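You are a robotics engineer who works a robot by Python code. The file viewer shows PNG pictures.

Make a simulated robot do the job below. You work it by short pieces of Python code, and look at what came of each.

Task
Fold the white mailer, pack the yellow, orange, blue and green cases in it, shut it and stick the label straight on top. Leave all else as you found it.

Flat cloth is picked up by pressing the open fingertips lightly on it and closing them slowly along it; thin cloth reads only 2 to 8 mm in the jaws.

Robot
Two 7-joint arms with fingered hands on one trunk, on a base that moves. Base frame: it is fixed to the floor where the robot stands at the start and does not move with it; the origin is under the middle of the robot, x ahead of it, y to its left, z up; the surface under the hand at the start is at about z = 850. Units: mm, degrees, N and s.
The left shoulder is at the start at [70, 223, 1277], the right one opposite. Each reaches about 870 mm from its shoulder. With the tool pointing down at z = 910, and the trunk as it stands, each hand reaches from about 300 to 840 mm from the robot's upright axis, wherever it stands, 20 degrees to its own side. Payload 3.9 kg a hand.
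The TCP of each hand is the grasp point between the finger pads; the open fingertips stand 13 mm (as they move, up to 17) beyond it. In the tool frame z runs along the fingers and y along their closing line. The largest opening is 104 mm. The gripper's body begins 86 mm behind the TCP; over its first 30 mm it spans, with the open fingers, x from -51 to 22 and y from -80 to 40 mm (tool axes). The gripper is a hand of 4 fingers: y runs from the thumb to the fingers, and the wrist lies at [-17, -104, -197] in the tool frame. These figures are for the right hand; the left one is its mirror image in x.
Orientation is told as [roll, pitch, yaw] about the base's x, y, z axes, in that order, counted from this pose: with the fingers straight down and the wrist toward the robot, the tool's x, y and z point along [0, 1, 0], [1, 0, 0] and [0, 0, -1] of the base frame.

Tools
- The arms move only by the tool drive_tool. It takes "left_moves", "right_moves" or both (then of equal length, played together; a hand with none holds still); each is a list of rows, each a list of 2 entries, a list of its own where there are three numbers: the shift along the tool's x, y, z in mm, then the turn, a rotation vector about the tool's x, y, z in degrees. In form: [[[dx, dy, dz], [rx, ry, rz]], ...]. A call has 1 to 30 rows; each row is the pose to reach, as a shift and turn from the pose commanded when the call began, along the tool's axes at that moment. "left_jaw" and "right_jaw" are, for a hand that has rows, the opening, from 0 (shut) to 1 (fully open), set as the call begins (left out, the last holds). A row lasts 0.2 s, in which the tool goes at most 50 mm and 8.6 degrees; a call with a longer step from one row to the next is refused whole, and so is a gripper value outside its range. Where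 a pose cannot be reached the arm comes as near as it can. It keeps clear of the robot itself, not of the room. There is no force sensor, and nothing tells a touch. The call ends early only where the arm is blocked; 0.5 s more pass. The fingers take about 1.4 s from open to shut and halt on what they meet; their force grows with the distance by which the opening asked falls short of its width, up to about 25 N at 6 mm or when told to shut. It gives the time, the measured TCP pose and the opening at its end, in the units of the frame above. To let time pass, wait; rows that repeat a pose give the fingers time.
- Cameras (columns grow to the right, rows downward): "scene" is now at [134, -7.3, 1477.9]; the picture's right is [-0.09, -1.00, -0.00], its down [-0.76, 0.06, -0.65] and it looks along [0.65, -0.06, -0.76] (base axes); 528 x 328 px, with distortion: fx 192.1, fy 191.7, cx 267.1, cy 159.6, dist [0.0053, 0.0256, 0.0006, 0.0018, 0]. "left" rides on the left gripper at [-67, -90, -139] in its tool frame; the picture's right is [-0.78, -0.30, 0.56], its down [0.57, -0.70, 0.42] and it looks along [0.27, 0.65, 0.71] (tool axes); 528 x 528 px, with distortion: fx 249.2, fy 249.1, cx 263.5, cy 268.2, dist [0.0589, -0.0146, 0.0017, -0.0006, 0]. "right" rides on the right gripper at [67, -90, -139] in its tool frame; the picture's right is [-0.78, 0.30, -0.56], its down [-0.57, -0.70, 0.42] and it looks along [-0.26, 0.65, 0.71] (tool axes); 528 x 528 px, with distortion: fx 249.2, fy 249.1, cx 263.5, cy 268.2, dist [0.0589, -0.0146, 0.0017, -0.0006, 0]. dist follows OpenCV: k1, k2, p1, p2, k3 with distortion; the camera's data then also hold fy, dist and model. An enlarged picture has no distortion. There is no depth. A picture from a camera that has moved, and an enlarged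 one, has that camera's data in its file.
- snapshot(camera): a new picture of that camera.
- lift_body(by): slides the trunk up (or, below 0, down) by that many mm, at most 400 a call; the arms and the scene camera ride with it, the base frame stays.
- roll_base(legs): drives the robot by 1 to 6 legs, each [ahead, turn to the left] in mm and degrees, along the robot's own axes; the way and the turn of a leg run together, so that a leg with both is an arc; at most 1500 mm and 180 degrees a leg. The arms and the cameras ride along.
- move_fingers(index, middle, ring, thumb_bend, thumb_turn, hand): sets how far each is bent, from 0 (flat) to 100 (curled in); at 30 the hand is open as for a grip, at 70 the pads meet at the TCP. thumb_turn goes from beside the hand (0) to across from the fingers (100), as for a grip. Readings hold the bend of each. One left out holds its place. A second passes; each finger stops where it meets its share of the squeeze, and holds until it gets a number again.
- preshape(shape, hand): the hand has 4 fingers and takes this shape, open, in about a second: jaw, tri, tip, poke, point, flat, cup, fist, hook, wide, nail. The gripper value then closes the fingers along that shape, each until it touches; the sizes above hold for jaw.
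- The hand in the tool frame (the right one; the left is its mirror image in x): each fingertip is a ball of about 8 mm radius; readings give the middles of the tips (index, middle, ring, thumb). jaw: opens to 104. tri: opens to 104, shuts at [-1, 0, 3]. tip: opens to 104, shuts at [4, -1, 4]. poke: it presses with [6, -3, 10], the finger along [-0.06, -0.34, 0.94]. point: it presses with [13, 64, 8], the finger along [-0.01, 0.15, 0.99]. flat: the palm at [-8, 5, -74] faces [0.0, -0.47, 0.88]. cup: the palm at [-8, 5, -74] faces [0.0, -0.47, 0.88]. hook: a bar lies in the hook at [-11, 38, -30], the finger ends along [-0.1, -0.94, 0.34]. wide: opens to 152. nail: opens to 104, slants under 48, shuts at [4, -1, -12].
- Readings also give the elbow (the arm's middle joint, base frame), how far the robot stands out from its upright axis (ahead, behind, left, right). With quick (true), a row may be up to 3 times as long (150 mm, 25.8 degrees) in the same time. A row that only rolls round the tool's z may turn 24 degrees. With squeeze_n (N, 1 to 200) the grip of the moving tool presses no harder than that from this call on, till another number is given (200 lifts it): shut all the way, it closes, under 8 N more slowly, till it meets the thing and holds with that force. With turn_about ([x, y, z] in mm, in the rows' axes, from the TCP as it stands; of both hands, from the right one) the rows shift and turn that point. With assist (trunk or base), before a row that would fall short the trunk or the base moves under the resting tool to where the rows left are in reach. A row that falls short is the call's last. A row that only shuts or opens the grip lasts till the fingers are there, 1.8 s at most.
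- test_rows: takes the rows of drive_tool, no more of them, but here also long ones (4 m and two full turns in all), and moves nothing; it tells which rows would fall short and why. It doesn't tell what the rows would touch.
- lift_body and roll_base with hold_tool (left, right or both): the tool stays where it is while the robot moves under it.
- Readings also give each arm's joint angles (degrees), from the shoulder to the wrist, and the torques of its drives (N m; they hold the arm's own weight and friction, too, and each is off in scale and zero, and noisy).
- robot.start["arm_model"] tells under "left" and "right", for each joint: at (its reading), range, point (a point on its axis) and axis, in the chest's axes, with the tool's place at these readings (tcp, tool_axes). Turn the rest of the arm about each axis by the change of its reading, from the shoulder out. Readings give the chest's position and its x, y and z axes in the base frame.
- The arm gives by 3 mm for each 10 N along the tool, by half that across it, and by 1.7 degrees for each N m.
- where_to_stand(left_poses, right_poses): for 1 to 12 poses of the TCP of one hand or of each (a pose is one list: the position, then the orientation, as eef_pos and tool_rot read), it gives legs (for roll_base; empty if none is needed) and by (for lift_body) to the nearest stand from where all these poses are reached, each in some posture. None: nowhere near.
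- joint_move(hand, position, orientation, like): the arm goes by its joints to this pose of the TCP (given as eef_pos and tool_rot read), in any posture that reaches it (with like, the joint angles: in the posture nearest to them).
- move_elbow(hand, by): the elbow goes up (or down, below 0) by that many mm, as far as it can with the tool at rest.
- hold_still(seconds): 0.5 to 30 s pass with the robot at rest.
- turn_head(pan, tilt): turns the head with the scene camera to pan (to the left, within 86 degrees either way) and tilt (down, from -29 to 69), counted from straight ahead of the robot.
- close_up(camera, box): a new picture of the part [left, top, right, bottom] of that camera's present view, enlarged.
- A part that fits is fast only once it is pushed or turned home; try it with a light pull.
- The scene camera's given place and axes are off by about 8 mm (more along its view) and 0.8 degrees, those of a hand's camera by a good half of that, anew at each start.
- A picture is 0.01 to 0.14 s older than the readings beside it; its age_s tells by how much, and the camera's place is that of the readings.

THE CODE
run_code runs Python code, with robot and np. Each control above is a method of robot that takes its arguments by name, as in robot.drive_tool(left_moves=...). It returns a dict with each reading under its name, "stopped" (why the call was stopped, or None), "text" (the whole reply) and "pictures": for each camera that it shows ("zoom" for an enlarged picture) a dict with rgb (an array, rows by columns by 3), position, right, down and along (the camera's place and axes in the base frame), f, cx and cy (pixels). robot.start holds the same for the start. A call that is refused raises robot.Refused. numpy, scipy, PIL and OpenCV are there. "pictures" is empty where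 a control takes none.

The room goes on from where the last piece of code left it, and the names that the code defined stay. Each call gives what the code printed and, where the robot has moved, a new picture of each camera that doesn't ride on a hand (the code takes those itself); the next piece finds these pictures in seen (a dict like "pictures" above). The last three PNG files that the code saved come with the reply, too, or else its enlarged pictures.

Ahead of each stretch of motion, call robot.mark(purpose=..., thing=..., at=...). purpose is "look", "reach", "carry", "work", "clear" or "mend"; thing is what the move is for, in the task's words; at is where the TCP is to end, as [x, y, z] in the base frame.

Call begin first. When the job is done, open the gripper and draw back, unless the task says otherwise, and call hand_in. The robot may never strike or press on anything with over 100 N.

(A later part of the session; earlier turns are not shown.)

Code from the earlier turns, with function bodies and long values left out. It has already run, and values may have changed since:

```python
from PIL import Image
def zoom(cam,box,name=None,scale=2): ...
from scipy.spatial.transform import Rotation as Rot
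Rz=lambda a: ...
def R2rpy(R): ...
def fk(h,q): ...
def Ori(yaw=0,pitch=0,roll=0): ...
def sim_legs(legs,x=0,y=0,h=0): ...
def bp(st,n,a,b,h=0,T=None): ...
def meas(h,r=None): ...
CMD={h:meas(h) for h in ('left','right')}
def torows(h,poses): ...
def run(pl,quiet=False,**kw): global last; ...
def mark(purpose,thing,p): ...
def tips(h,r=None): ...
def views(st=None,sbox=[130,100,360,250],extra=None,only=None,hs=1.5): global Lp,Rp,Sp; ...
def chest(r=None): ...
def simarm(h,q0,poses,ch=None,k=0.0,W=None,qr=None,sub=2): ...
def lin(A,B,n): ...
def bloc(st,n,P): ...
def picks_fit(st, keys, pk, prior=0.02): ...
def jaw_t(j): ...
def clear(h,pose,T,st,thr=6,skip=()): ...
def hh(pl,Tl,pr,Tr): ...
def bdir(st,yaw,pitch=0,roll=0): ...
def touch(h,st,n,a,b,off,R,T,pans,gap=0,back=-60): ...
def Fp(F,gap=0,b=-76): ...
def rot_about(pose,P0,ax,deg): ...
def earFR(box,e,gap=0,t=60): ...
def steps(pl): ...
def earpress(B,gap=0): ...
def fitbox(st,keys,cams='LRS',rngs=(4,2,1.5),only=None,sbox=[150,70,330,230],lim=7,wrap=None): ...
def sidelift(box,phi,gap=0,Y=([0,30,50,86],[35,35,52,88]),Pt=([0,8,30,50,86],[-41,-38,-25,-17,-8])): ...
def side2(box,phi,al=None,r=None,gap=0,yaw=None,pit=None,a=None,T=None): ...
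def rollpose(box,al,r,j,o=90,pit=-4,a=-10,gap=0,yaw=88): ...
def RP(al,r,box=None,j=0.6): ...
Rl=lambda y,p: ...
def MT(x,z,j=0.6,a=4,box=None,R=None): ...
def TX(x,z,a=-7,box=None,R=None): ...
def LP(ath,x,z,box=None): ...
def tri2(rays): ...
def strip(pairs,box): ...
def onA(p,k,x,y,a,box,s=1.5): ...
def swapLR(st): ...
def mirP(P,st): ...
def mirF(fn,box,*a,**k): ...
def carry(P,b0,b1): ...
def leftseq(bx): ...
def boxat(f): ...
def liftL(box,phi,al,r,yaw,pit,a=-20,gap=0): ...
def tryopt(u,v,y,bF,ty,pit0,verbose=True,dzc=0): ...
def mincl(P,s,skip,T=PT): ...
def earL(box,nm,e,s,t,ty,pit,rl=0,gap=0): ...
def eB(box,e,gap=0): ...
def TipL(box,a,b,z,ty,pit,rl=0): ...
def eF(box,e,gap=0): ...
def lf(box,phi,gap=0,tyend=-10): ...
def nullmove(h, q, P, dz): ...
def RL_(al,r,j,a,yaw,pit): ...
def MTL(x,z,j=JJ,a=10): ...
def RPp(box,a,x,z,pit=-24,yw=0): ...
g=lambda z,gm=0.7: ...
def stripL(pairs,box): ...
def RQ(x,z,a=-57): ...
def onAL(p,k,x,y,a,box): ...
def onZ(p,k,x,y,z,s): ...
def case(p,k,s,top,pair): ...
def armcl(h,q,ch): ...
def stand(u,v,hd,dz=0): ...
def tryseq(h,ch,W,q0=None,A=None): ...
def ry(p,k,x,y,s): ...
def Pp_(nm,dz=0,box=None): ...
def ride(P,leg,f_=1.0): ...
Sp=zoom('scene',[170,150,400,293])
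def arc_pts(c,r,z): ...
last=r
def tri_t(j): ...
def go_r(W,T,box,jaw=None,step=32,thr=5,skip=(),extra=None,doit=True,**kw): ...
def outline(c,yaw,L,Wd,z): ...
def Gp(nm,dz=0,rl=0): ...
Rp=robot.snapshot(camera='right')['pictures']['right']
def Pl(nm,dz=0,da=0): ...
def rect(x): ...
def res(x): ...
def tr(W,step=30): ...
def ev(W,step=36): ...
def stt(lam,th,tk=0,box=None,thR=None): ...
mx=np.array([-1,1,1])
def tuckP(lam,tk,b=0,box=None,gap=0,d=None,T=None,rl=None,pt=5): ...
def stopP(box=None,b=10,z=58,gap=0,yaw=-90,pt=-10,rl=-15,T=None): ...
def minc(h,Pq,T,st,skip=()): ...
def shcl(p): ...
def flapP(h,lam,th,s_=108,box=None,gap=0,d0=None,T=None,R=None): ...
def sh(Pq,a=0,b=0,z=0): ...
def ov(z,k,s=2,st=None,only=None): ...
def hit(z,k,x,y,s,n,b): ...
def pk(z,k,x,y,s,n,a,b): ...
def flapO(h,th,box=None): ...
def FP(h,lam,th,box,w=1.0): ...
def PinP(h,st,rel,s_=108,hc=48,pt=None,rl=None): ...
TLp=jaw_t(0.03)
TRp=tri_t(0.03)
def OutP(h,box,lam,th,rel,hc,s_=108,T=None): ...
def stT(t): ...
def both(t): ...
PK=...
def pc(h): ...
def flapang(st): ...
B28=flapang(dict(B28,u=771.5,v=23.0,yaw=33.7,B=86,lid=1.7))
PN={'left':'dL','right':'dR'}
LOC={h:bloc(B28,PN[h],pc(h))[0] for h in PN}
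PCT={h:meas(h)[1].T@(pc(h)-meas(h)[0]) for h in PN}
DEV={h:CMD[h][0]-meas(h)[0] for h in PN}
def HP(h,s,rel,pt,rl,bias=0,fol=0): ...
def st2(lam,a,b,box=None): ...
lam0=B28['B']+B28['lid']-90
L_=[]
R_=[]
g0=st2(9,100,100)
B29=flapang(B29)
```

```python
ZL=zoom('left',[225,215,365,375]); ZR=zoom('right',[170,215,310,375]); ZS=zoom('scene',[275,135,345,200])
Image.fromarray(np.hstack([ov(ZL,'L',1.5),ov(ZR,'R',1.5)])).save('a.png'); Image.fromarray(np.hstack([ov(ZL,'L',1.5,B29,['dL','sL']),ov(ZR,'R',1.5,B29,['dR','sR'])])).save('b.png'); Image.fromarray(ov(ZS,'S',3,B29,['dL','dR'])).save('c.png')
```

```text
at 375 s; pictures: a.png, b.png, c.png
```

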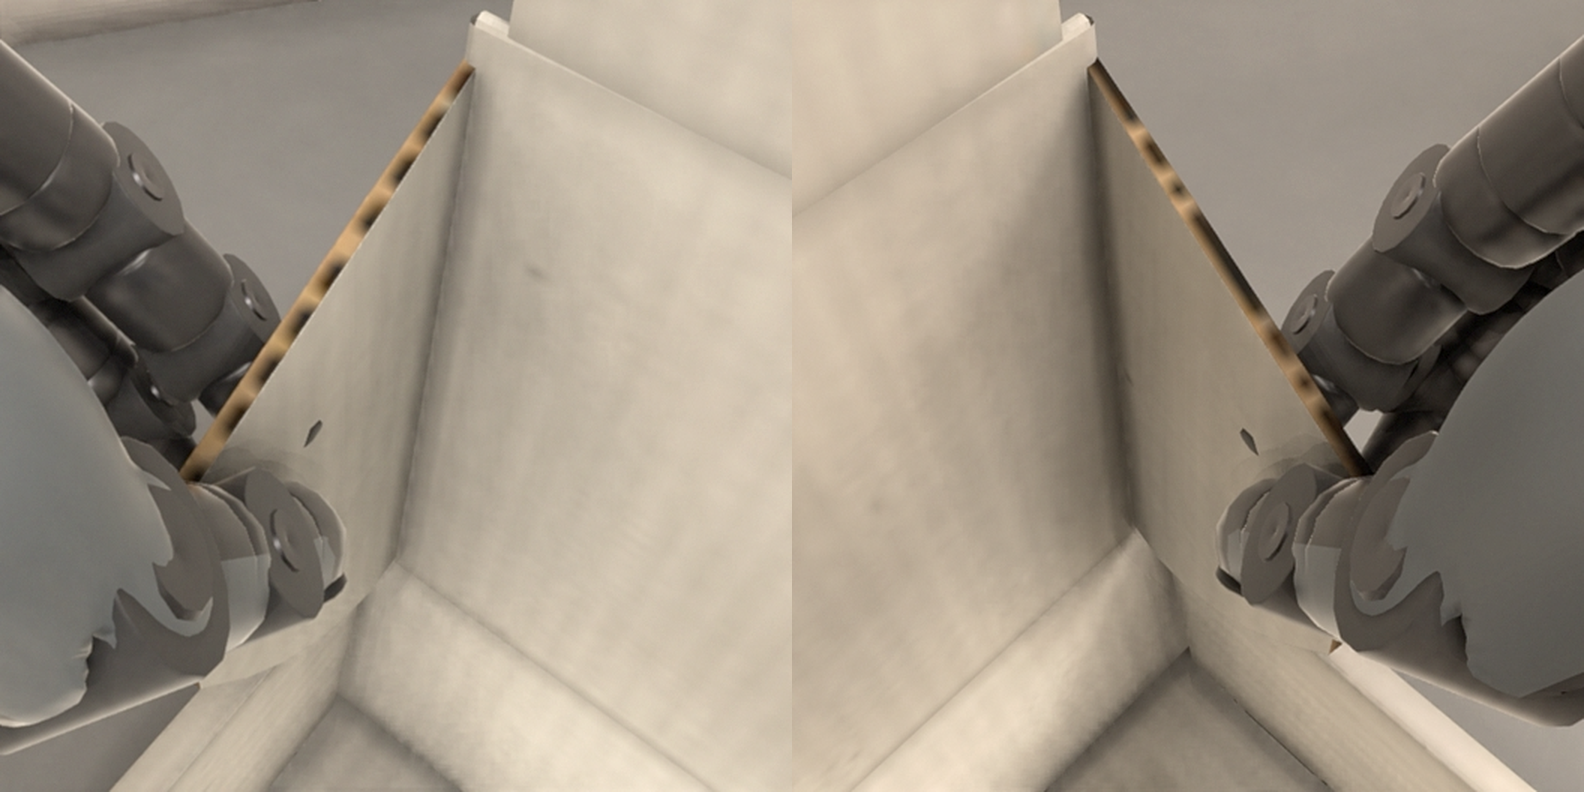

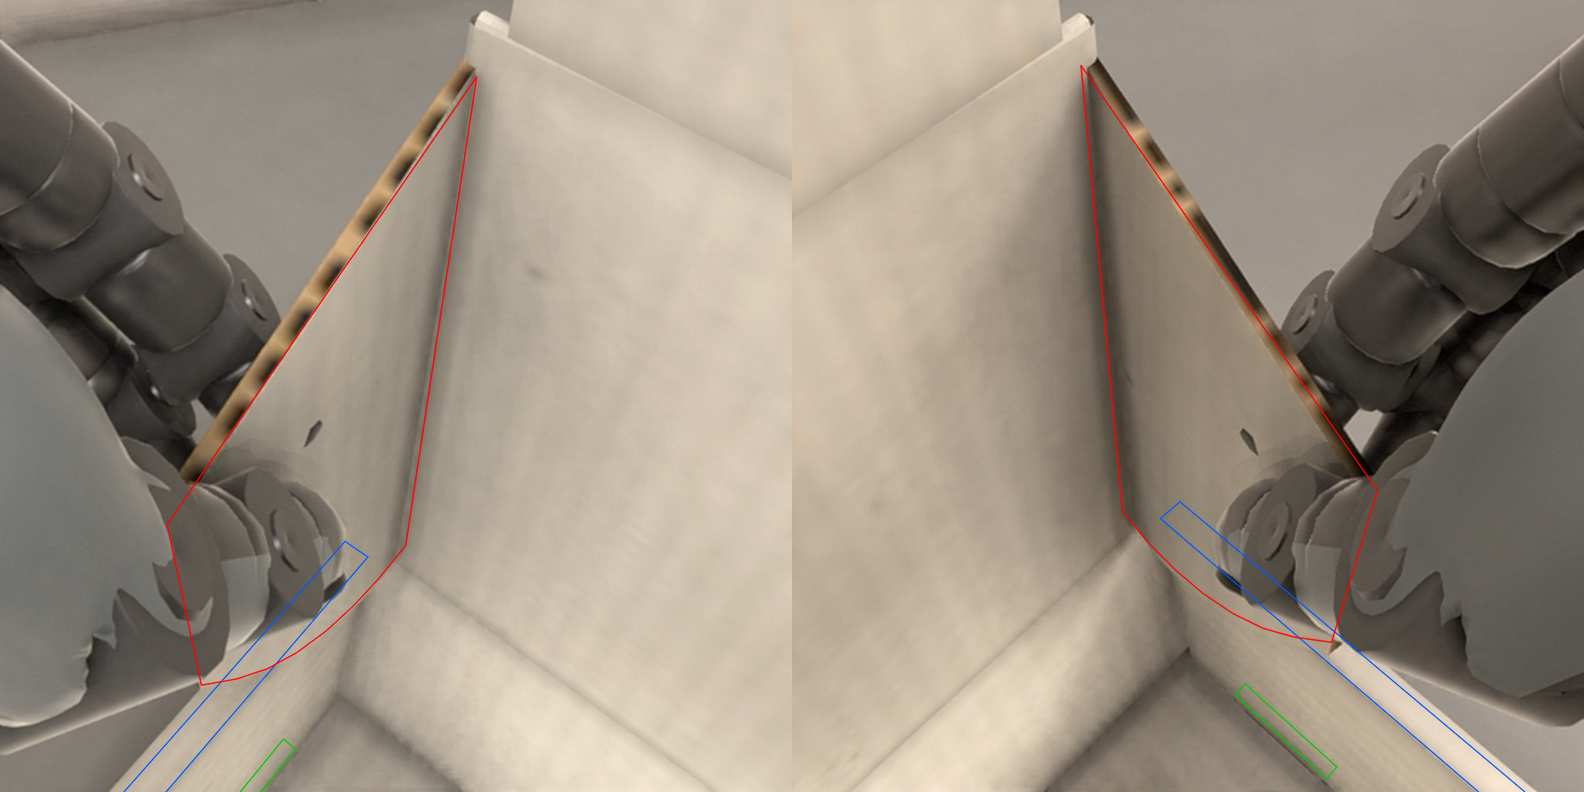

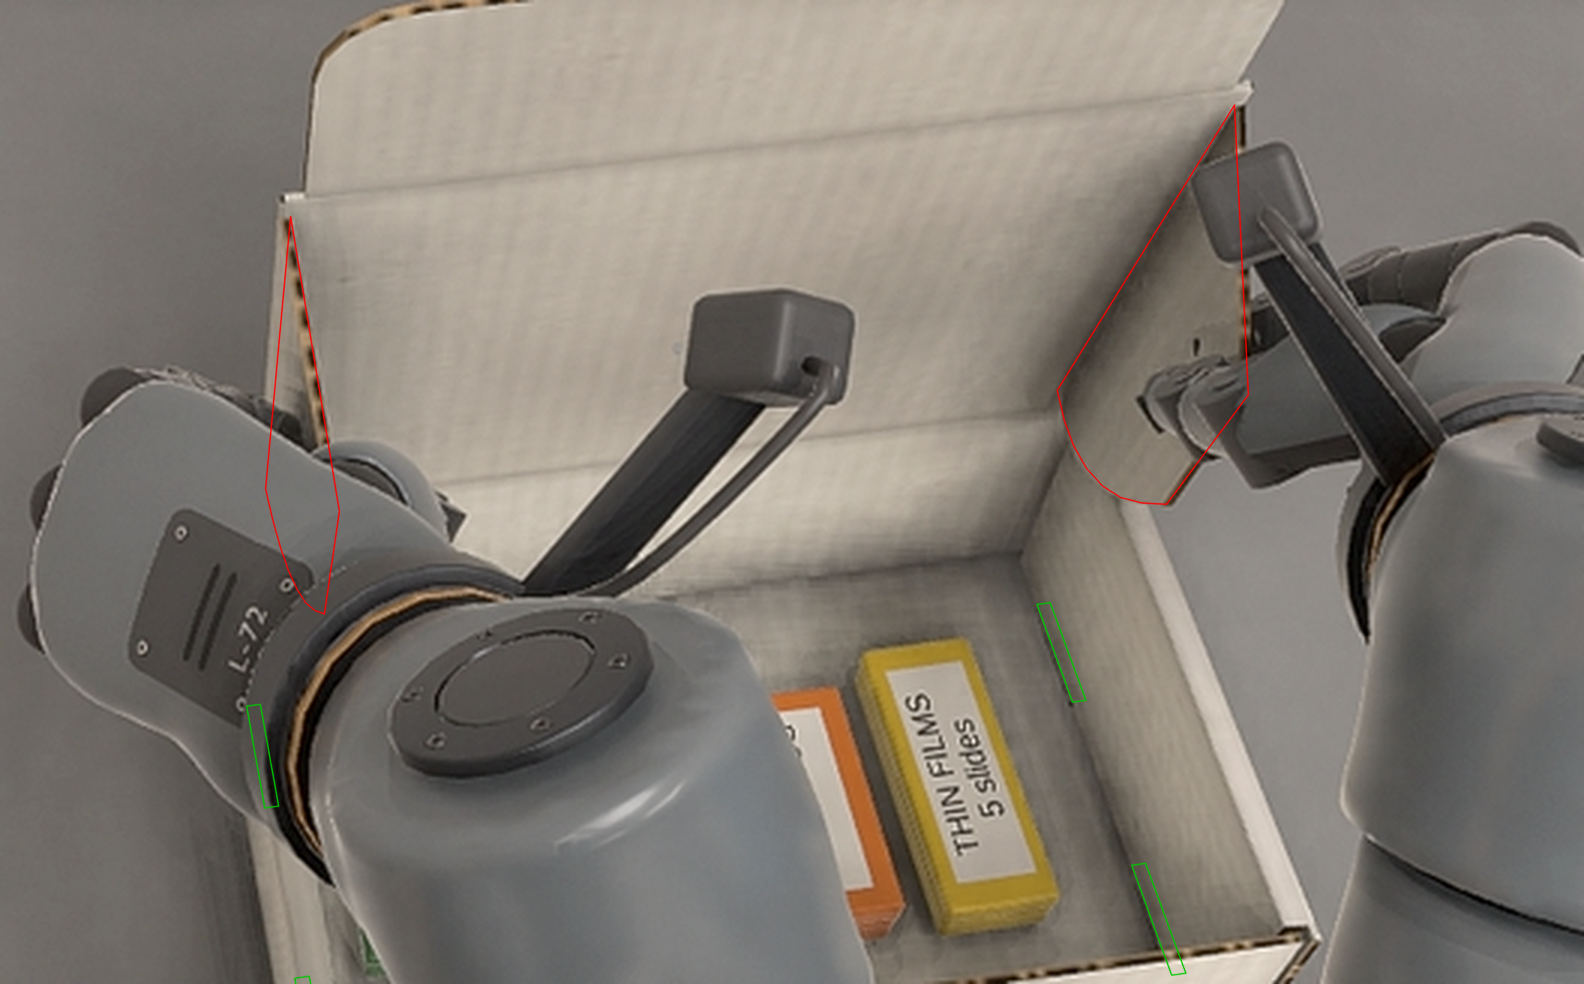

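```python
ua=Rz(B29['yaw'])@[1,0,0]; ub=Rz(B29['yaw'])@[0,1,0]
lam0=B29['B']+B29['lid']-90
hinge=bp(B29,'lid',153.5,0); C0={h:CMD[h] for h in PN}; PC0={h:pc(h) for h in PN}
def tilt(h,lam,extra=1.0,folk=0.3):
    Rr=Rot.from_rotvec(-np.radians(lam-lam0)*ub).as_matrix(); Rf=Rot.from_rotvec(-np.radians(folk*(lam-lam0))*ub).as_matrix()
    p,R=C0[h]; c=PC0[h]
    if h=='left': Rf=Rf@Rz(3*extra)
    c2=hinge+Rr@(c-hinge)
    return (c2+Rf@(p-c)+(-4*extra*ub if h=='left' else 0),Rf@R)
print(np.round(tilt('left',46)[0]),np.round(tilt('right',46)[0]),hh(tilt('left',30),TLp,tilt('right',30),TRp))
seqT=[(lam0+2,0.5),(lam0+6,1),(19,1),(24,1),(29,1),(33,1)]
mark('work','white mailer (lid)',tilt('right',46)[0])
run({h:[tilt(h,l,e) for l,e in seqT] for h in PN}); print(last['left_fingertips'],last['right_fingertips'])
g0=st2(33,96,97,box=B29)
B30=fitbox(g0,['u','v','yaw','B','lid'],sbox=[250,120,360,240],lim=7,rngs=(5,3,2,1.5),only=['base','F','B','lid','tuck','oL','oR','sL','sR','iL','iR'])
B30=flapang(B30); print(round(B30['dL'],1),round(B30['dR'],1))
views(B30,sbox=[240,100,370,240])
```

```text
[693.  93. 965.] [803. -77. 963.] cam-cam:36
t=376.6 stopped=None
 left: p=[699.6 102.1 992.7] rpy=[-45.   -2.8  92.6] w=0.3 jaw bend=[62.0, 70.0, 72.0, 72.0, 100.0] q=[  5   4 -66  88 -52 -91 151] el=[ 279.  188. 1113.]
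 right: p=[812.1 -76.9 991.7] rpy=[ 43.    0.1 -31.8] w=5.4 tri bend=[64.0, 71.0, 100.0, 69.0, 100.0] q=[ -7  61 -48 117 -29 -57 156] el=[ 527. -446. 1241.]
 base=[273.1 -52.5] hd=25.5 chest z=1400.7
 dev left [-3.5  2.6  2.9] [ 0.8 -0.6  1.4]
 dev right [-0.2 -5.6  3.7] [-0.1 -0.6 -1.3]
[[-8.0, 15.7, 6.1], [11.5, 6.2, 4.7], [29.5, 0.0, -0.8], [-2.0, -8.1, 0.9]] [[7.9, 14.2, 4.5], [-10.8, 10.0, 0.8], [-29.6, -4.0, -64.5], [0.2, -9.5, 3.1]]
{'u': 770.5, 'v': 27.0, 'yaw': 33.4, 'B': 87.0, 'lid': 37.1} [17, 7, 31] 0.1
104.8 94.4
at 377 s; pictures: scene, a.png, b.png
```

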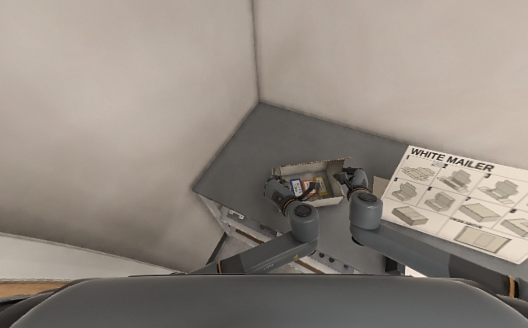

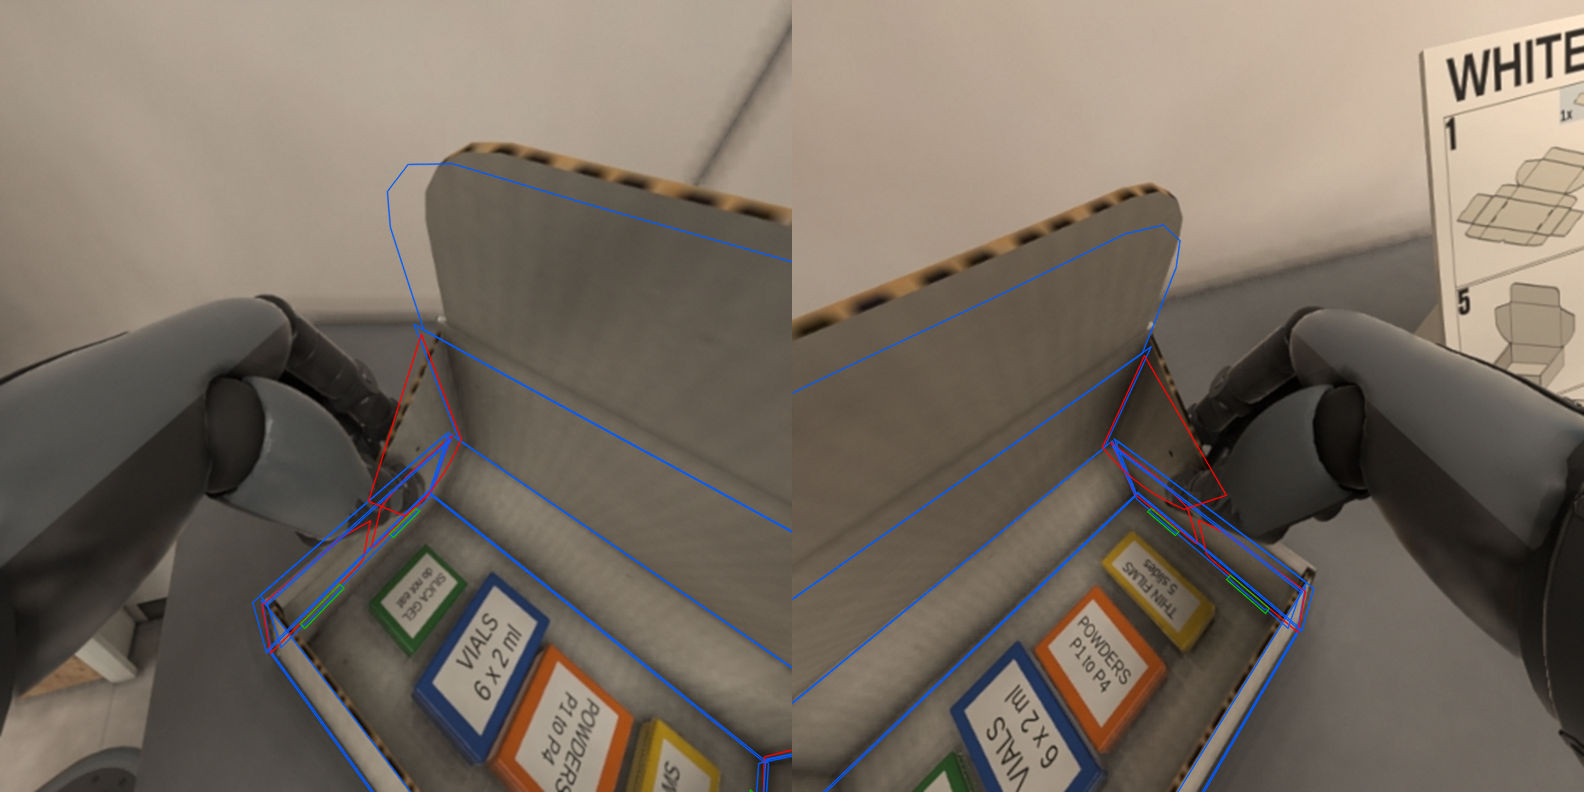

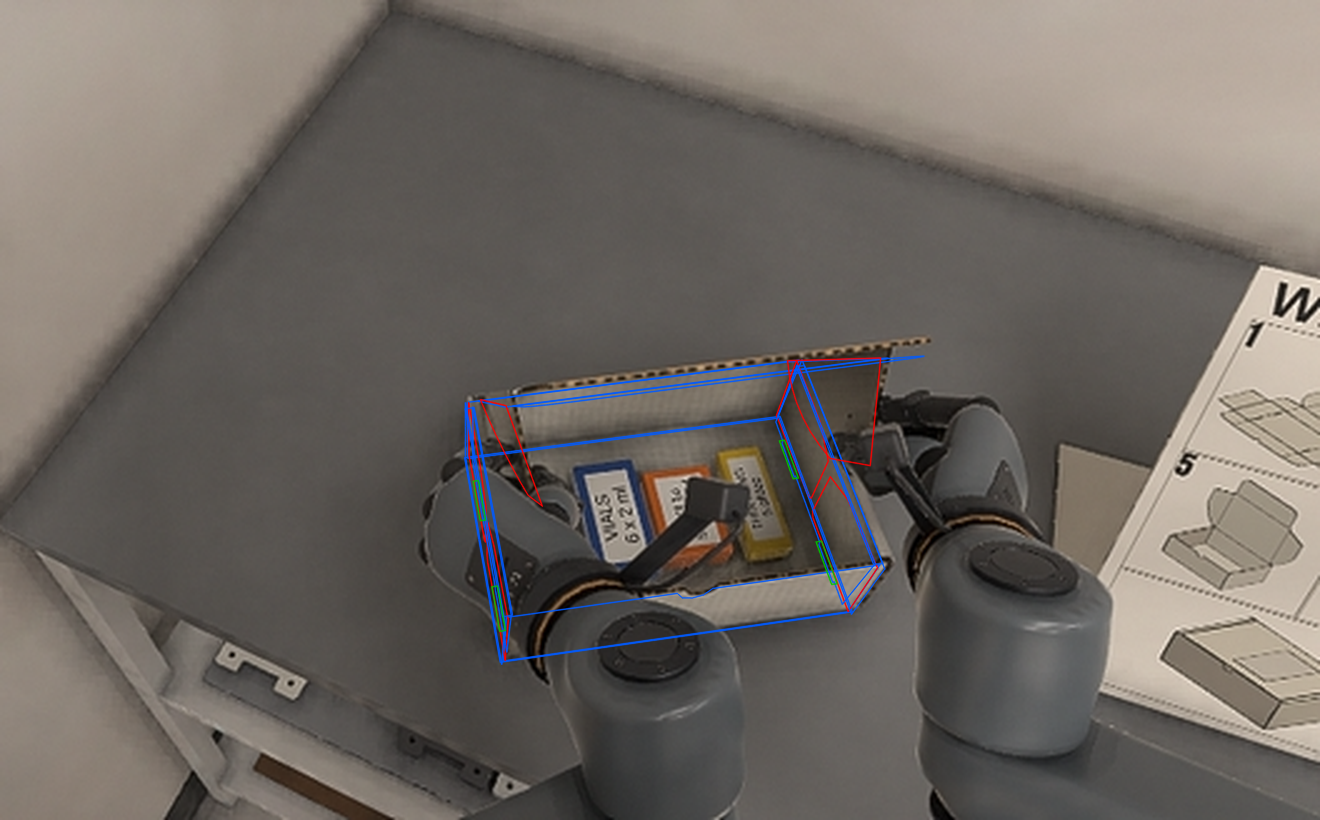

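```python
PK=[pk(Lp,'L',440,319,1.5,'lid',310,113),pk(Rp,'R',1151-792,325,1.5,'lid',310,-113),pk(Rp,'R',1316-792,570,1.5,'oR',-81.8,-198.5),pk(Sp,'S',891,563,2.5,'oR',-81.8,-198.5),pk(Sp,'S',514,390,2.5,'lid',310,113),pk(Sp,'S',890,347,2.5,'lid',310,-113),pk(Sp,'S',470,397,2.5,'oL',81.8,198.5)]
B30=picks_fit(dict(B29,lid=34,B=87),['u','v','yaw','B','lid'],PK)
B30=flapang(fitbox(B30,['u','v','yaw','B','lid'],sbox=[250,120,360,240],lim=3,rngs=(2,1.5),only=['base','F','B','lid','tuck','oL','oR','sL','sR','iL','iR'])); print(round(B30['dL'],1),round(B30['dR'],1))
ZL=zoom('left',[205,235,345,395]); ZR=zoom('right',[190,235,330,395]); ZS=zoom('scene',[275,150,345,205])
Image.fromarray(np.hstack([ov(ZL,'L',1.5),ov(ZR,'R',1.5)])).save('a.png'); Image.fromarray(ov(ZS,'S',3,B30,['dL','dR','sL','sR','tuck'])).save('b.png')
```

```text
{'u': 776.7, 'v': 23.7, 'yaw': 33.4, 'B': 87.1, 'lid': 35.2} [0.  1.7 2.5 0.6 1.3 3.  2. ]
{'u': 776.5, 'v': 25.3, 'yaw': 33.3, 'B': 87.0, 'lid': 35.4} [7, 10, 13] 0.02
98.1 98.5
at 377 s; pictures: a.png, b.png
```

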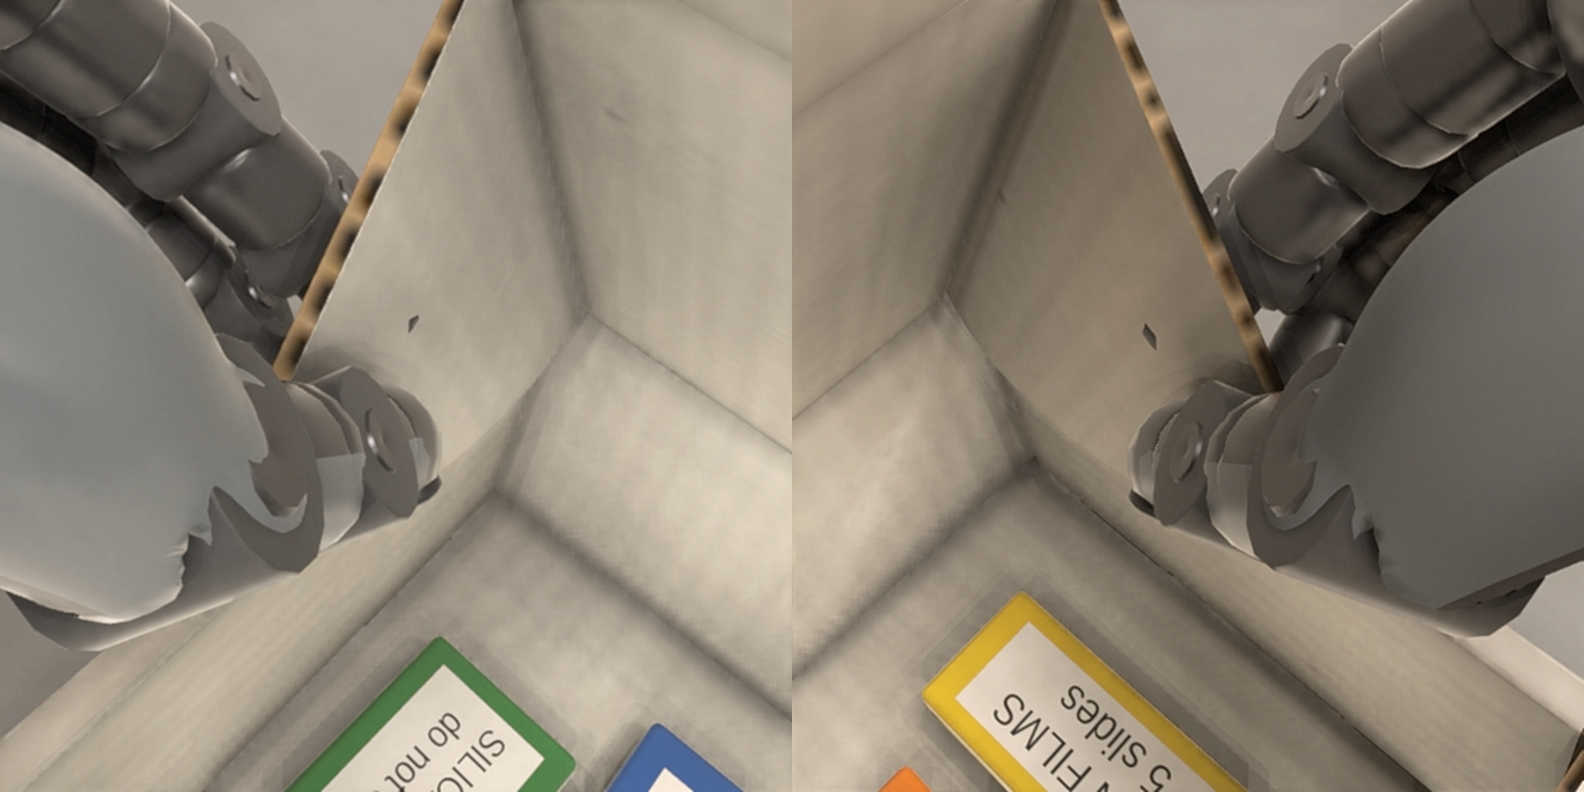

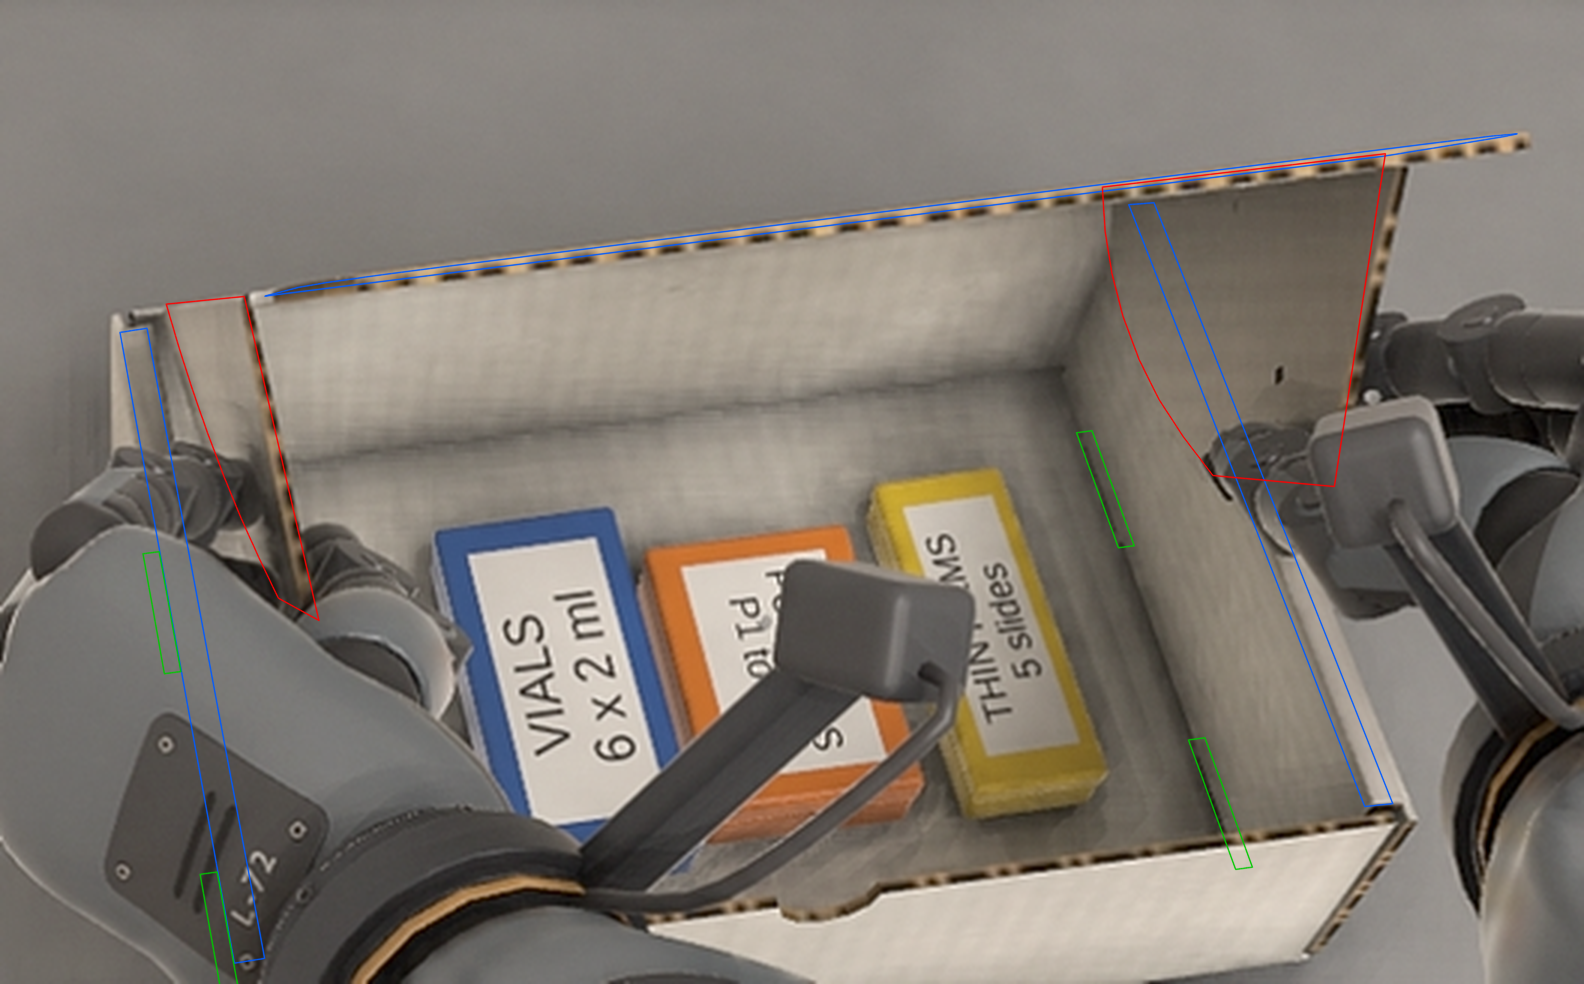

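```python
TLa=np.array(last['left_fingertips'])*mx; TRa=np.array(last['right_fingertips'])
for l in (40,45,49):
    s=st2(l-0.7,98,98,box=B30); Lq=tilt('left',l); Rq=tilt('right',l)
    Lm=(Lq[0]+meas('left')[0]-CMD['left'][0],Lq[1]); Rm=(Rq[0]+meas('right')[0]-CMD['right'][0],Rq[1])
    print(l,clear('left',Lm,TLa,s,16,('dL',)),clear('right',Rm,TRa,s,16,('dR',)))
ps={h:[tilt(h,l) for l in (37,41.5,46,49)] for h in PN}
t=robot.test_rows(left_moves=torows('left',ps['left']),right_moves=torows('right',ps['right']))['text']; print(t[:60])
if t.startswith('every'):
    run(ps); print(last['left_fingertips'],last['right_fingertips'])
    B31=st2(48.3,98,98,box=B30); views(B31,sbox=[240,110,370,240])
```

```text
40 {} {}
45 {'oL': 'rng3:12', 'sL': 'rng3:11', 'iL': 'rng3:11'} {}
49 {'eFL': 'rng3:9', 'oL': 'rng3:4', 'sL': 'rng3:3', 'iL': 'rng3:3'} {'oR': 'mid3:15', 'sR': 'mid3:14', 'iR': 'mid3:14'}
every row is in reach
left fingertips at the last pose, as n
t=377.9 stopped=None
 left: p=[689.7  93.  961.3] rpy=[-48.8  -4.9  92.6] w=0.3 jaw bend=[62.0, 71.0, 72.0, 69.0, 100.0] q=[  4   4 -70  81 -56 -88 160] el=[ 278.  190. 1112.]
 right: p=[800.1 -83.  959.2] rpy=[ 47.5  -1.9 -31.3] w=5.1 tri bend=[64.0, 71.0, 100.0, 69.0, 100.0] q=[-16  52 -42 109 -45 -47 160] el=[ 477. -441. 1210.]
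 base=[273.1 -52.5] hd=25.5 chest z=1400.7
 dev left [-2.2  0.9  1.9] [ 0.4 -0.3  1.1]
 dev right [-1.4 -4.8  2.5] [ 0.1 -0.6 -0.7]
[[-8.0, 15.7, 6.1], [11.0, 5.0, 3.7], [29.5, 0.0, -0.8], [-1.3, -7.9, 1.9]] [[7.9, 14.2, 4.5], [-10.8, 10.0, 0.8], [-29.6, -4.0, -64.5], [0.7, -8.8, 3.2]]
at 378 s; pictures: scene, a.png, b.png
```

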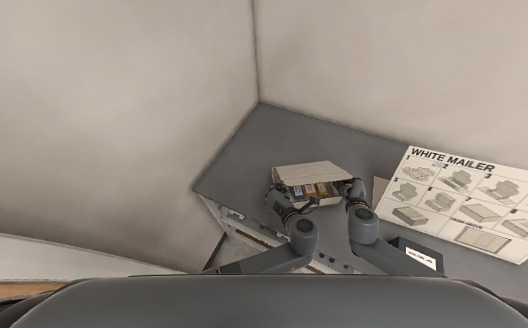

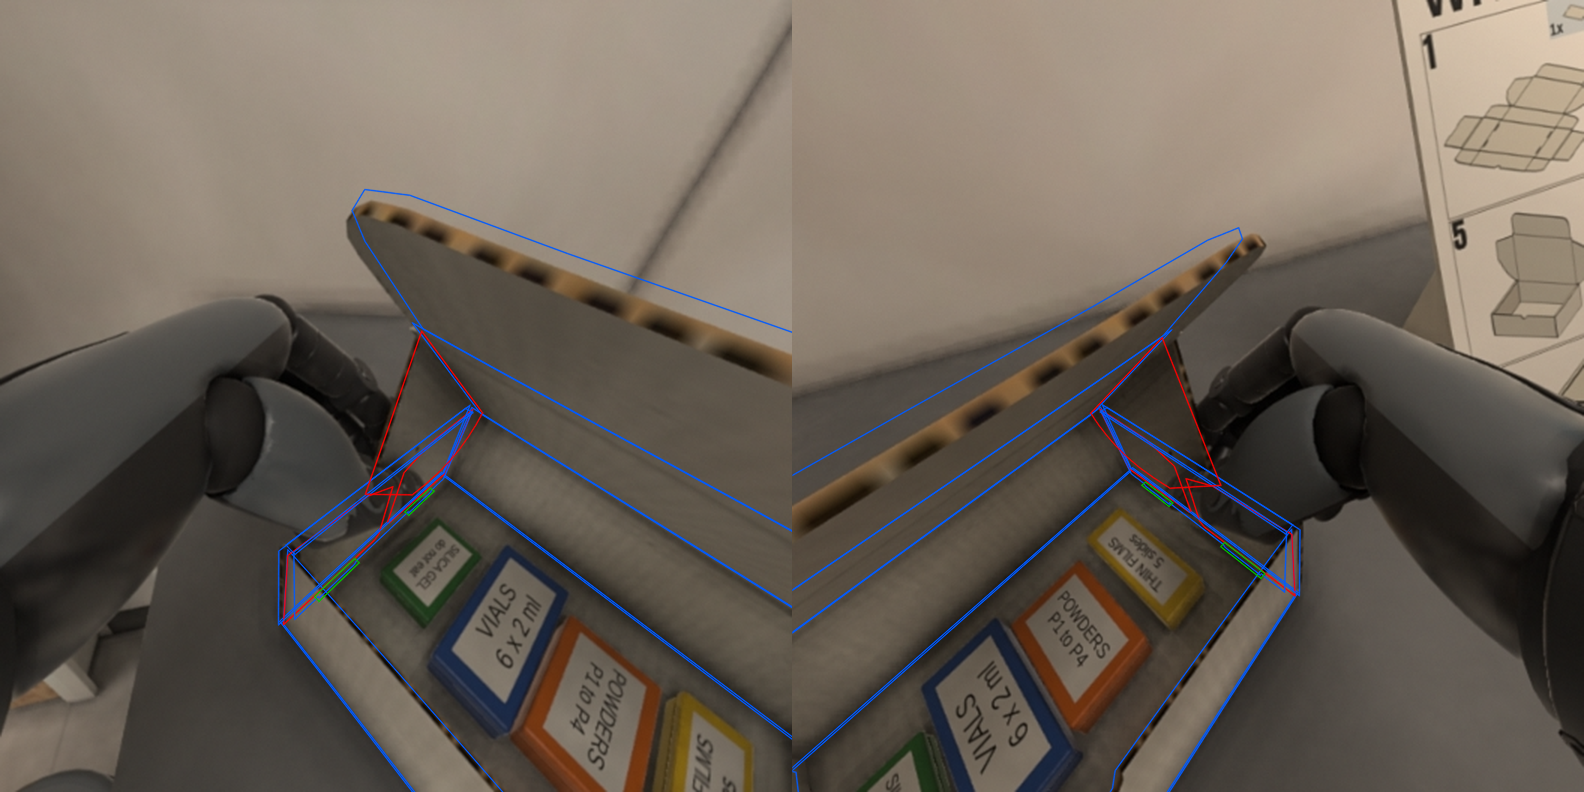

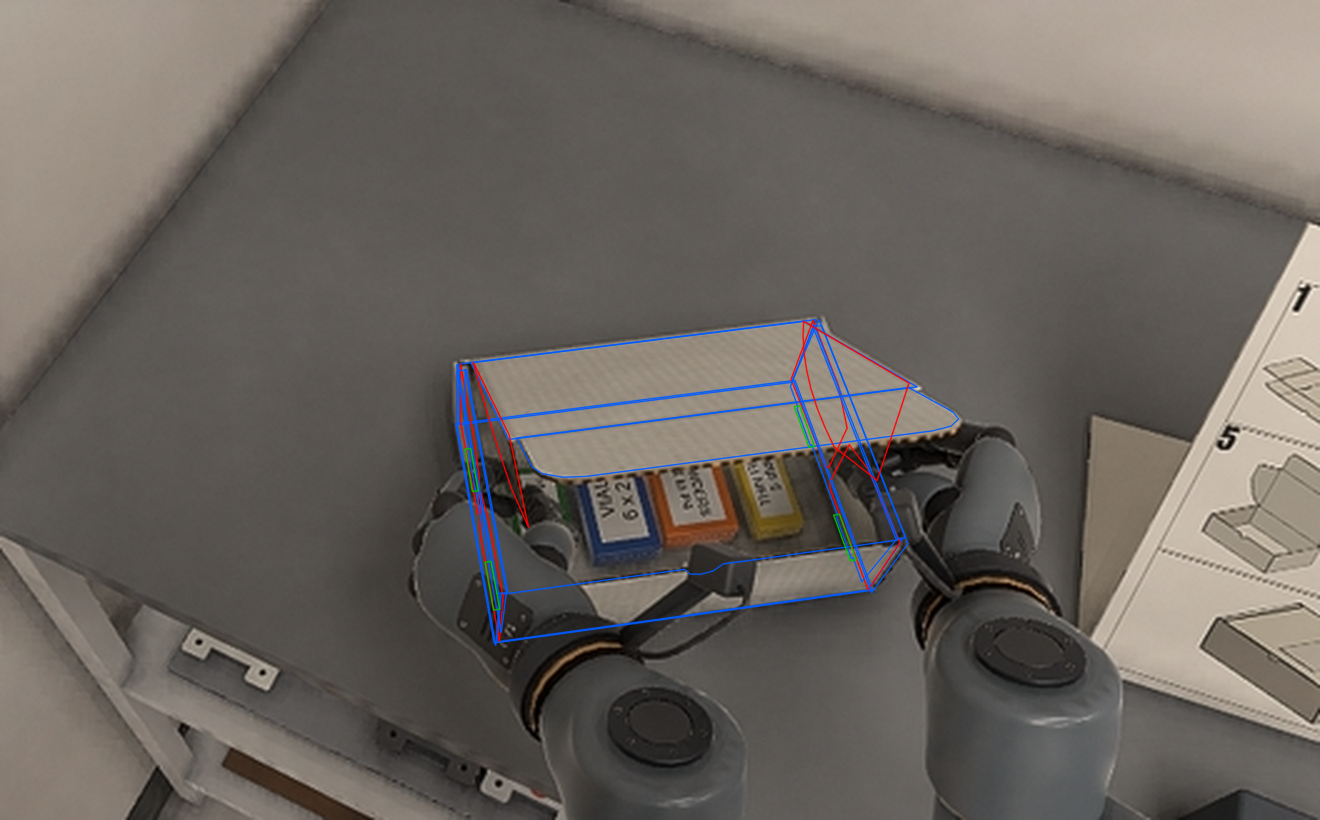

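```python
B31=dict(B30,u=776,v=24,lid=52.5,B=87,dL=90,dR=90)
def st3(lam,tk,box=None): s=dict(box or B31); s.update(lid=lam+90-s['B'],tuck=tk,dL=90,dR=90); return s
S3=[st3(49,0),st3(55,60),st3(68,102)]
def stopP(box,b,z,yaw,pt,rl,j,gap=0):
    T=jaw_t(j); R=Ori(yaw,pt,rl); c=bp(box,'B',80.5+z,b,-(8.5+gap)/1.013); return (c-R@(T[0]*mx),R)
out=[]
for j in (0.3,0.8):
  for yw in (-30,-20,-10,0,10):
    for pt in (-35,-20,-5):
      for rl_ in (-45,-30,-15):
        for b in (92,102):
          Pq=stopP(B31,b,55,yw,pt,rl_,j); m=min(minc('left',Pq,jaw_t(j),s,('idx3','mid3','rng3')) for s in (S3[0],S3[2])); w=Pq[0]+Pq[1]@[17,-104,-197]
          m2=minc('left',Pq,jaw_t(j),S3[0],('idx3',))
          if m[0]>3: out.append((w[1],j,yw,pt,rl_,b,m,m2[0],w.round()))
for o in sorted(out,key=lambda x:x[0])[:12]: print(o[1:])
print([k for k in last if 'stand' in k or 'out' in k],last.get('robot stands out (ahead, behind, left, right)'))
```

```text
(0.3, -10, -5, -15, 102, (np.float64(3.1), 'B:idx2'), np.float64(3.1), array([ 668.,  261., 1085.]))
(0.3, -10, -5, -30, 102, (np.float64(5.5), 'B:idx2'), np.float64(5.5), array([ 678.,  306., 1059.]))
(0.3, -20, -5, -30, 102, (np.float64(5.4), 'B:idx2'), np.float64(5.4), array([ 705.,  324., 1059.]))
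(0.3, -30, -5, -30, 92, (np.float64(5.1), 'B:idx2'), np.float64(5.1), array([ 741.,  329., 1059.]))
(0.3, -20, -20, -30, 102, (np.float64(3.3), 'B:idx2'), np.float64(3.3), array([ 673.,  336., 1017.]))
(0.3, -30, -5, -30, 102, (np.float64(5.1), 'B:idx2'), np.float64(5.1), array([ 735.,  337., 1059.]))
(0.8, -10, -5, -45, 92, (np.float64(4.2), 'B:idx2'), np.float64(4.2), array([ 668.,  340., 1018.]))
(0.3, -10, -5, -45, 102, (np.float64(6.7), 'oL:th3'), np.float64(6.7), array([ 688.,  342., 1022.]))
(0.8, -30, -5, -30, 92, (np.float64(3.4), 'B:idx2'), np.float64(3.4), array([ 719.,  343., 1055.]))
(0.3, -10, -20, -45, 102, (np.float64(3.9), 'oL:th3'), np.float64(3.9), array([664., 347., 982.]))
(0.8, -10, -5, -45, 102, (np.float64(4.2), 'B:idx2'), np.float64(4.2), array([ 663.,  348., 1018.]))
(0.8, -30, -5, -30, 102, (np.float64(3.4), 'B:idx2'), np.float64(3.4), array([ 714.,  352., 1055.]))
["left joints allow a turn about the tool's z of", "right joints allow a turn about the tool's z of", 'stands out'] None
at 378 s; pictures: none, as the robot has not moved
```

```python
print(last['stands out'])
JL=0.15
def stopP(box,b=75,z=30,rel=-10,pt=2,rl=0,gap=0):
    return touch('left',box,'B',80.5+z,b,np.array([0,0,0.]),bdir(box,rel,pt,rl),jaw_t(JL),['B'],gap=gap,back=-70)
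Ps,w_=stopP(S3[0]); print(Ps[0].round(),w_,[clear('left',Ps,jaw_t(JL),s,25,('B',)) for s in (S3[0],S3[2])])
def TK(box,lam,tk,pt,b=72,d=58,j=None,gap=0):
    s=st3(lam,tk,box); k=s['scale']; R=bdir(s,0,pt,0)
    if j is None: return (bp(s,'tuck',310+d/k,b,0)-R@[0,0,3],R)
    return (bp(s,'tuck',310+d/k,b,-(8.5+gap)/k)-R@[0,jaw_t(j)[0][1],4],R)
seqP=[(49,0,-55),(51,20,-68),(53,45,-78),(55,68,-82)]; seqF=[(55,68,-82,54),(59,85,-66,49),(61,103,-54,44),(68,101,-50,43)]
WR_=[('pre',sh((TK(B31,49,0,-55)),-25,0,20),tri_t(.3))]+[(f'p{t}',TK(B31,l,t,p),tri_t(.03)) for l,t,p in seqP]+[(f'f{t}',TK(B31,l,t,p,d=d,j=.3),tri_t(.3)) for l,t,p,d in seqF]
for (nm,Pq,T),(l,t) in zip(WR_[1:],[x[:2] for x in seqP+seqF]): print(nm,Pq[0].round(),clear('right',Pq,T,st3(l,t),10),hh(Ps,jaw_t(JL),Pq,T))
Lp0=(np.array([577,-375.5,928.]),Ori(0,-65)); Lpre=(Lp0[0]+[-45,0,15],Lp0[1])
Lpl=(bp(B31,'base',-50,0,0)+[0,0,105],bdir(B31,0,-70))
Rw=(bp(B31,'base',-70,-175,170),bdir(B31,-10,-20,15)); Lw=sh(Ps,14,0,0)
def quiet_seq(h,q,ch,W):
    t,Rc,_,_=fk(h,q); A=(ch[0]+ch[1]@t,ch[1]@Rc); out=[]
    for nm,P_,T in W:
        n=max(2,int(max(np.linalg.norm(P_[0]-A[0])/30,np.degrees(Rot.from_matrix(P_[1]@A[1].T).magnitude())/7)))
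        o=simarm(h,q,lin(A,P_,n),ch,k=0.01,sub=1); q=o[-1][0]; A=P_; out.append(f"{nm}{q.round().astype(int).tolist()} el{o[-1][1].round().astype(int).tolist()} e{max(x[2] for x in o):.0f}")
    return q,out
qR,o=quiet_seq('right',np.array(last['right_joint angles']),chest(),[('w',Rw,0)]); print(o)
qL,o=quiet_seq('left',np.array(last['left_joint angles']),chest(),[('m',(bp(B31,'base',0,200,130),bdir(B31,10,0,-15)),0),('w',Lw,0)]); print(o)
def basesim(h,q,Pq,leg,z=1400):
    for f in np.linspace(0,1,12)[1:]:
        x=sim_legs([[leg[0]*f,leg[1]*f]],273.1,-52.6,25.5); ch=(np.array([x[0],x[1],z]),Rz(x[2])); o=simarm(h,q,[Pq],ch,k=0.01,sub=2); q=o[-1][0]
    return q,ch,o[-1]
for leg in ([-140,-23],[-175,-25]):
    q,ch,o=basesim('left',qL,Lw,leg); print(leg,ch[0].round(),'L',q.round(),o[1].round(),round(o[2]))
    q,ch,o=basesim('right',qR,Rw,leg); _,out=quiet_seq('right',q,ch,[WR_[i] for i in (0,2,4,6,8)]+[('top',(bp(B31,'base',-65,0,85),bdir(B31,0,-35)),0),('mid',(np.array([570,-220,1010.]),Ori(12,-50)),0),('lpre',Lpre,0),('lab',Lp0,0),('mid',(np.array([590,-250,1000.]),Ori(12,-68)),0),('lpl',Lpl,0)]); print('\n'.join(out))
```

```text
[491.0, 238.0, 289.0, 517.0]
[840. 157. 882.] B:th1 [{'lid': 'th1:0', 'dL': 'wr6:25', 'table': 'mid3:17'}, {'lid': 'th1:0', 'table': 'mid3:17'}]
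p0 [ 668.   40. 1071.] {'tuck': 'idx3:0'} wr6-idx3:45
p20 [ 656.   32. 1047.] {'tuck': 'mid3:0'} wr6-idx3:63
p45 [ 651.   29. 1015.] {'tuck': 'mid3:-1'} wr6-idx3:80
p68 [656.  32. 987.] {'tuck': 'mid3:-3'} wr6-idx3:89
f68 [651.  29. 973.] {'tuck': 'mid3:-1'} wr6-idx3:91
f85 [653.  31. 955.] {'tuck': 'mid3:-1'} wr6-mid2:95
f103 [660.  35. 948.] {'tuck': 'mid3:-1'} wr6-mid1:86
f101 [656.  32. 931.] {'F': 'mid3:10', 'tuck': 'mid3:-1'} wr6-mid1:96
['w[-30, 82, -16, 111, -75, -10, 160] el[505, -501, 1358] e0']
['m[10, 35, -58, 117, -10, -74, 93] el[240, 339, 1157] e0', 'w[42, 4, -67, 52, 8, -52, 72] el[440, 242, 1192] e0']
[-140, -23] [ 138.  -86. 1400.] L [ 47.  15. -53.  31.  19. -41.  65.] [ 436.  169. 1222.] 0
pre[19, 31, -64, 97, -81, -35, 115] el[336, -420, 1159] e0
p20[24, 26, -68, 78, -108, -49, 146] el[357, -394, 1158] e0
p68[28, 11, -73, 42, -122, -74, 166] el[368, -313, 1148] e0
f85[25, 18, -73, 56, -114, -56, 158] el[359, -351, 1148] e0
f101[23, 21, -70, 65, -103, -38, 145] el[351, -368, 1147] e0
top[23, 24, -58, 70, -76, -16, 117] el[357, -383, 1154] e0
mid[-12, 56, -51, 108, -94, -48, 133] el[193, -532, 1219] e0
lpre[-15, 55, -52, 81, -109, -77, 162] el[178, -529, 1217] e0
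lab[-8, 51, -53, 74, -109, -74, 164] el[205, -515, 1199] e0
mid[-4, 52, -56, 90, -111, -66, 154] el[225, -520, 1203] e0
lpl[33, 14, -69, 39, -123, -59, 172] el[394, -325, 1165] e2
[-175, -25] [ 104.  -92. 1400.] L [  68.   16. -136.   29.   92.  -23.   81.] [ 450.  145. 1282.] 16
pre[18, 23, -55, 89, -88, -25, 117] el[288, -396, 1143] e0
p20[26, 21, -63, 70, -116, -43, 152] el[323, -378, 1155] e0
p68[32, 2, -68, 29, -129, -74, 172] el[340, -282, 1158] e1
f85[28, 12, -69, 47, -121, -53, 165] el[331, -332, 1151] e0
f101[26, 15, -66, 57, -111, -33, 152] el[324, -351, 1150] e0
top[27, 17, -53, 59, -93, -9, 131] el[335, -361, 1158] e0
mid[-12, 46, -43, 104, -99, -37, 132] el[139, -508, 1187] e0
lpre[-13, 49, -46, 79, -115, -68, 163] el[136, -519, 1198] e0
lab[-6, 45, -47, 71, -115, -66, 165] el[169, -505, 1181] e0
mid[-2, 47, -51, 86, -116, -59, 156] el[188, -509, 1185] e0
lpl[40, 3, -67, 19, -128, -61, 172] el[373, -279, 1182] e8
at 378 s; pictures: none, as the robot has not moved
```

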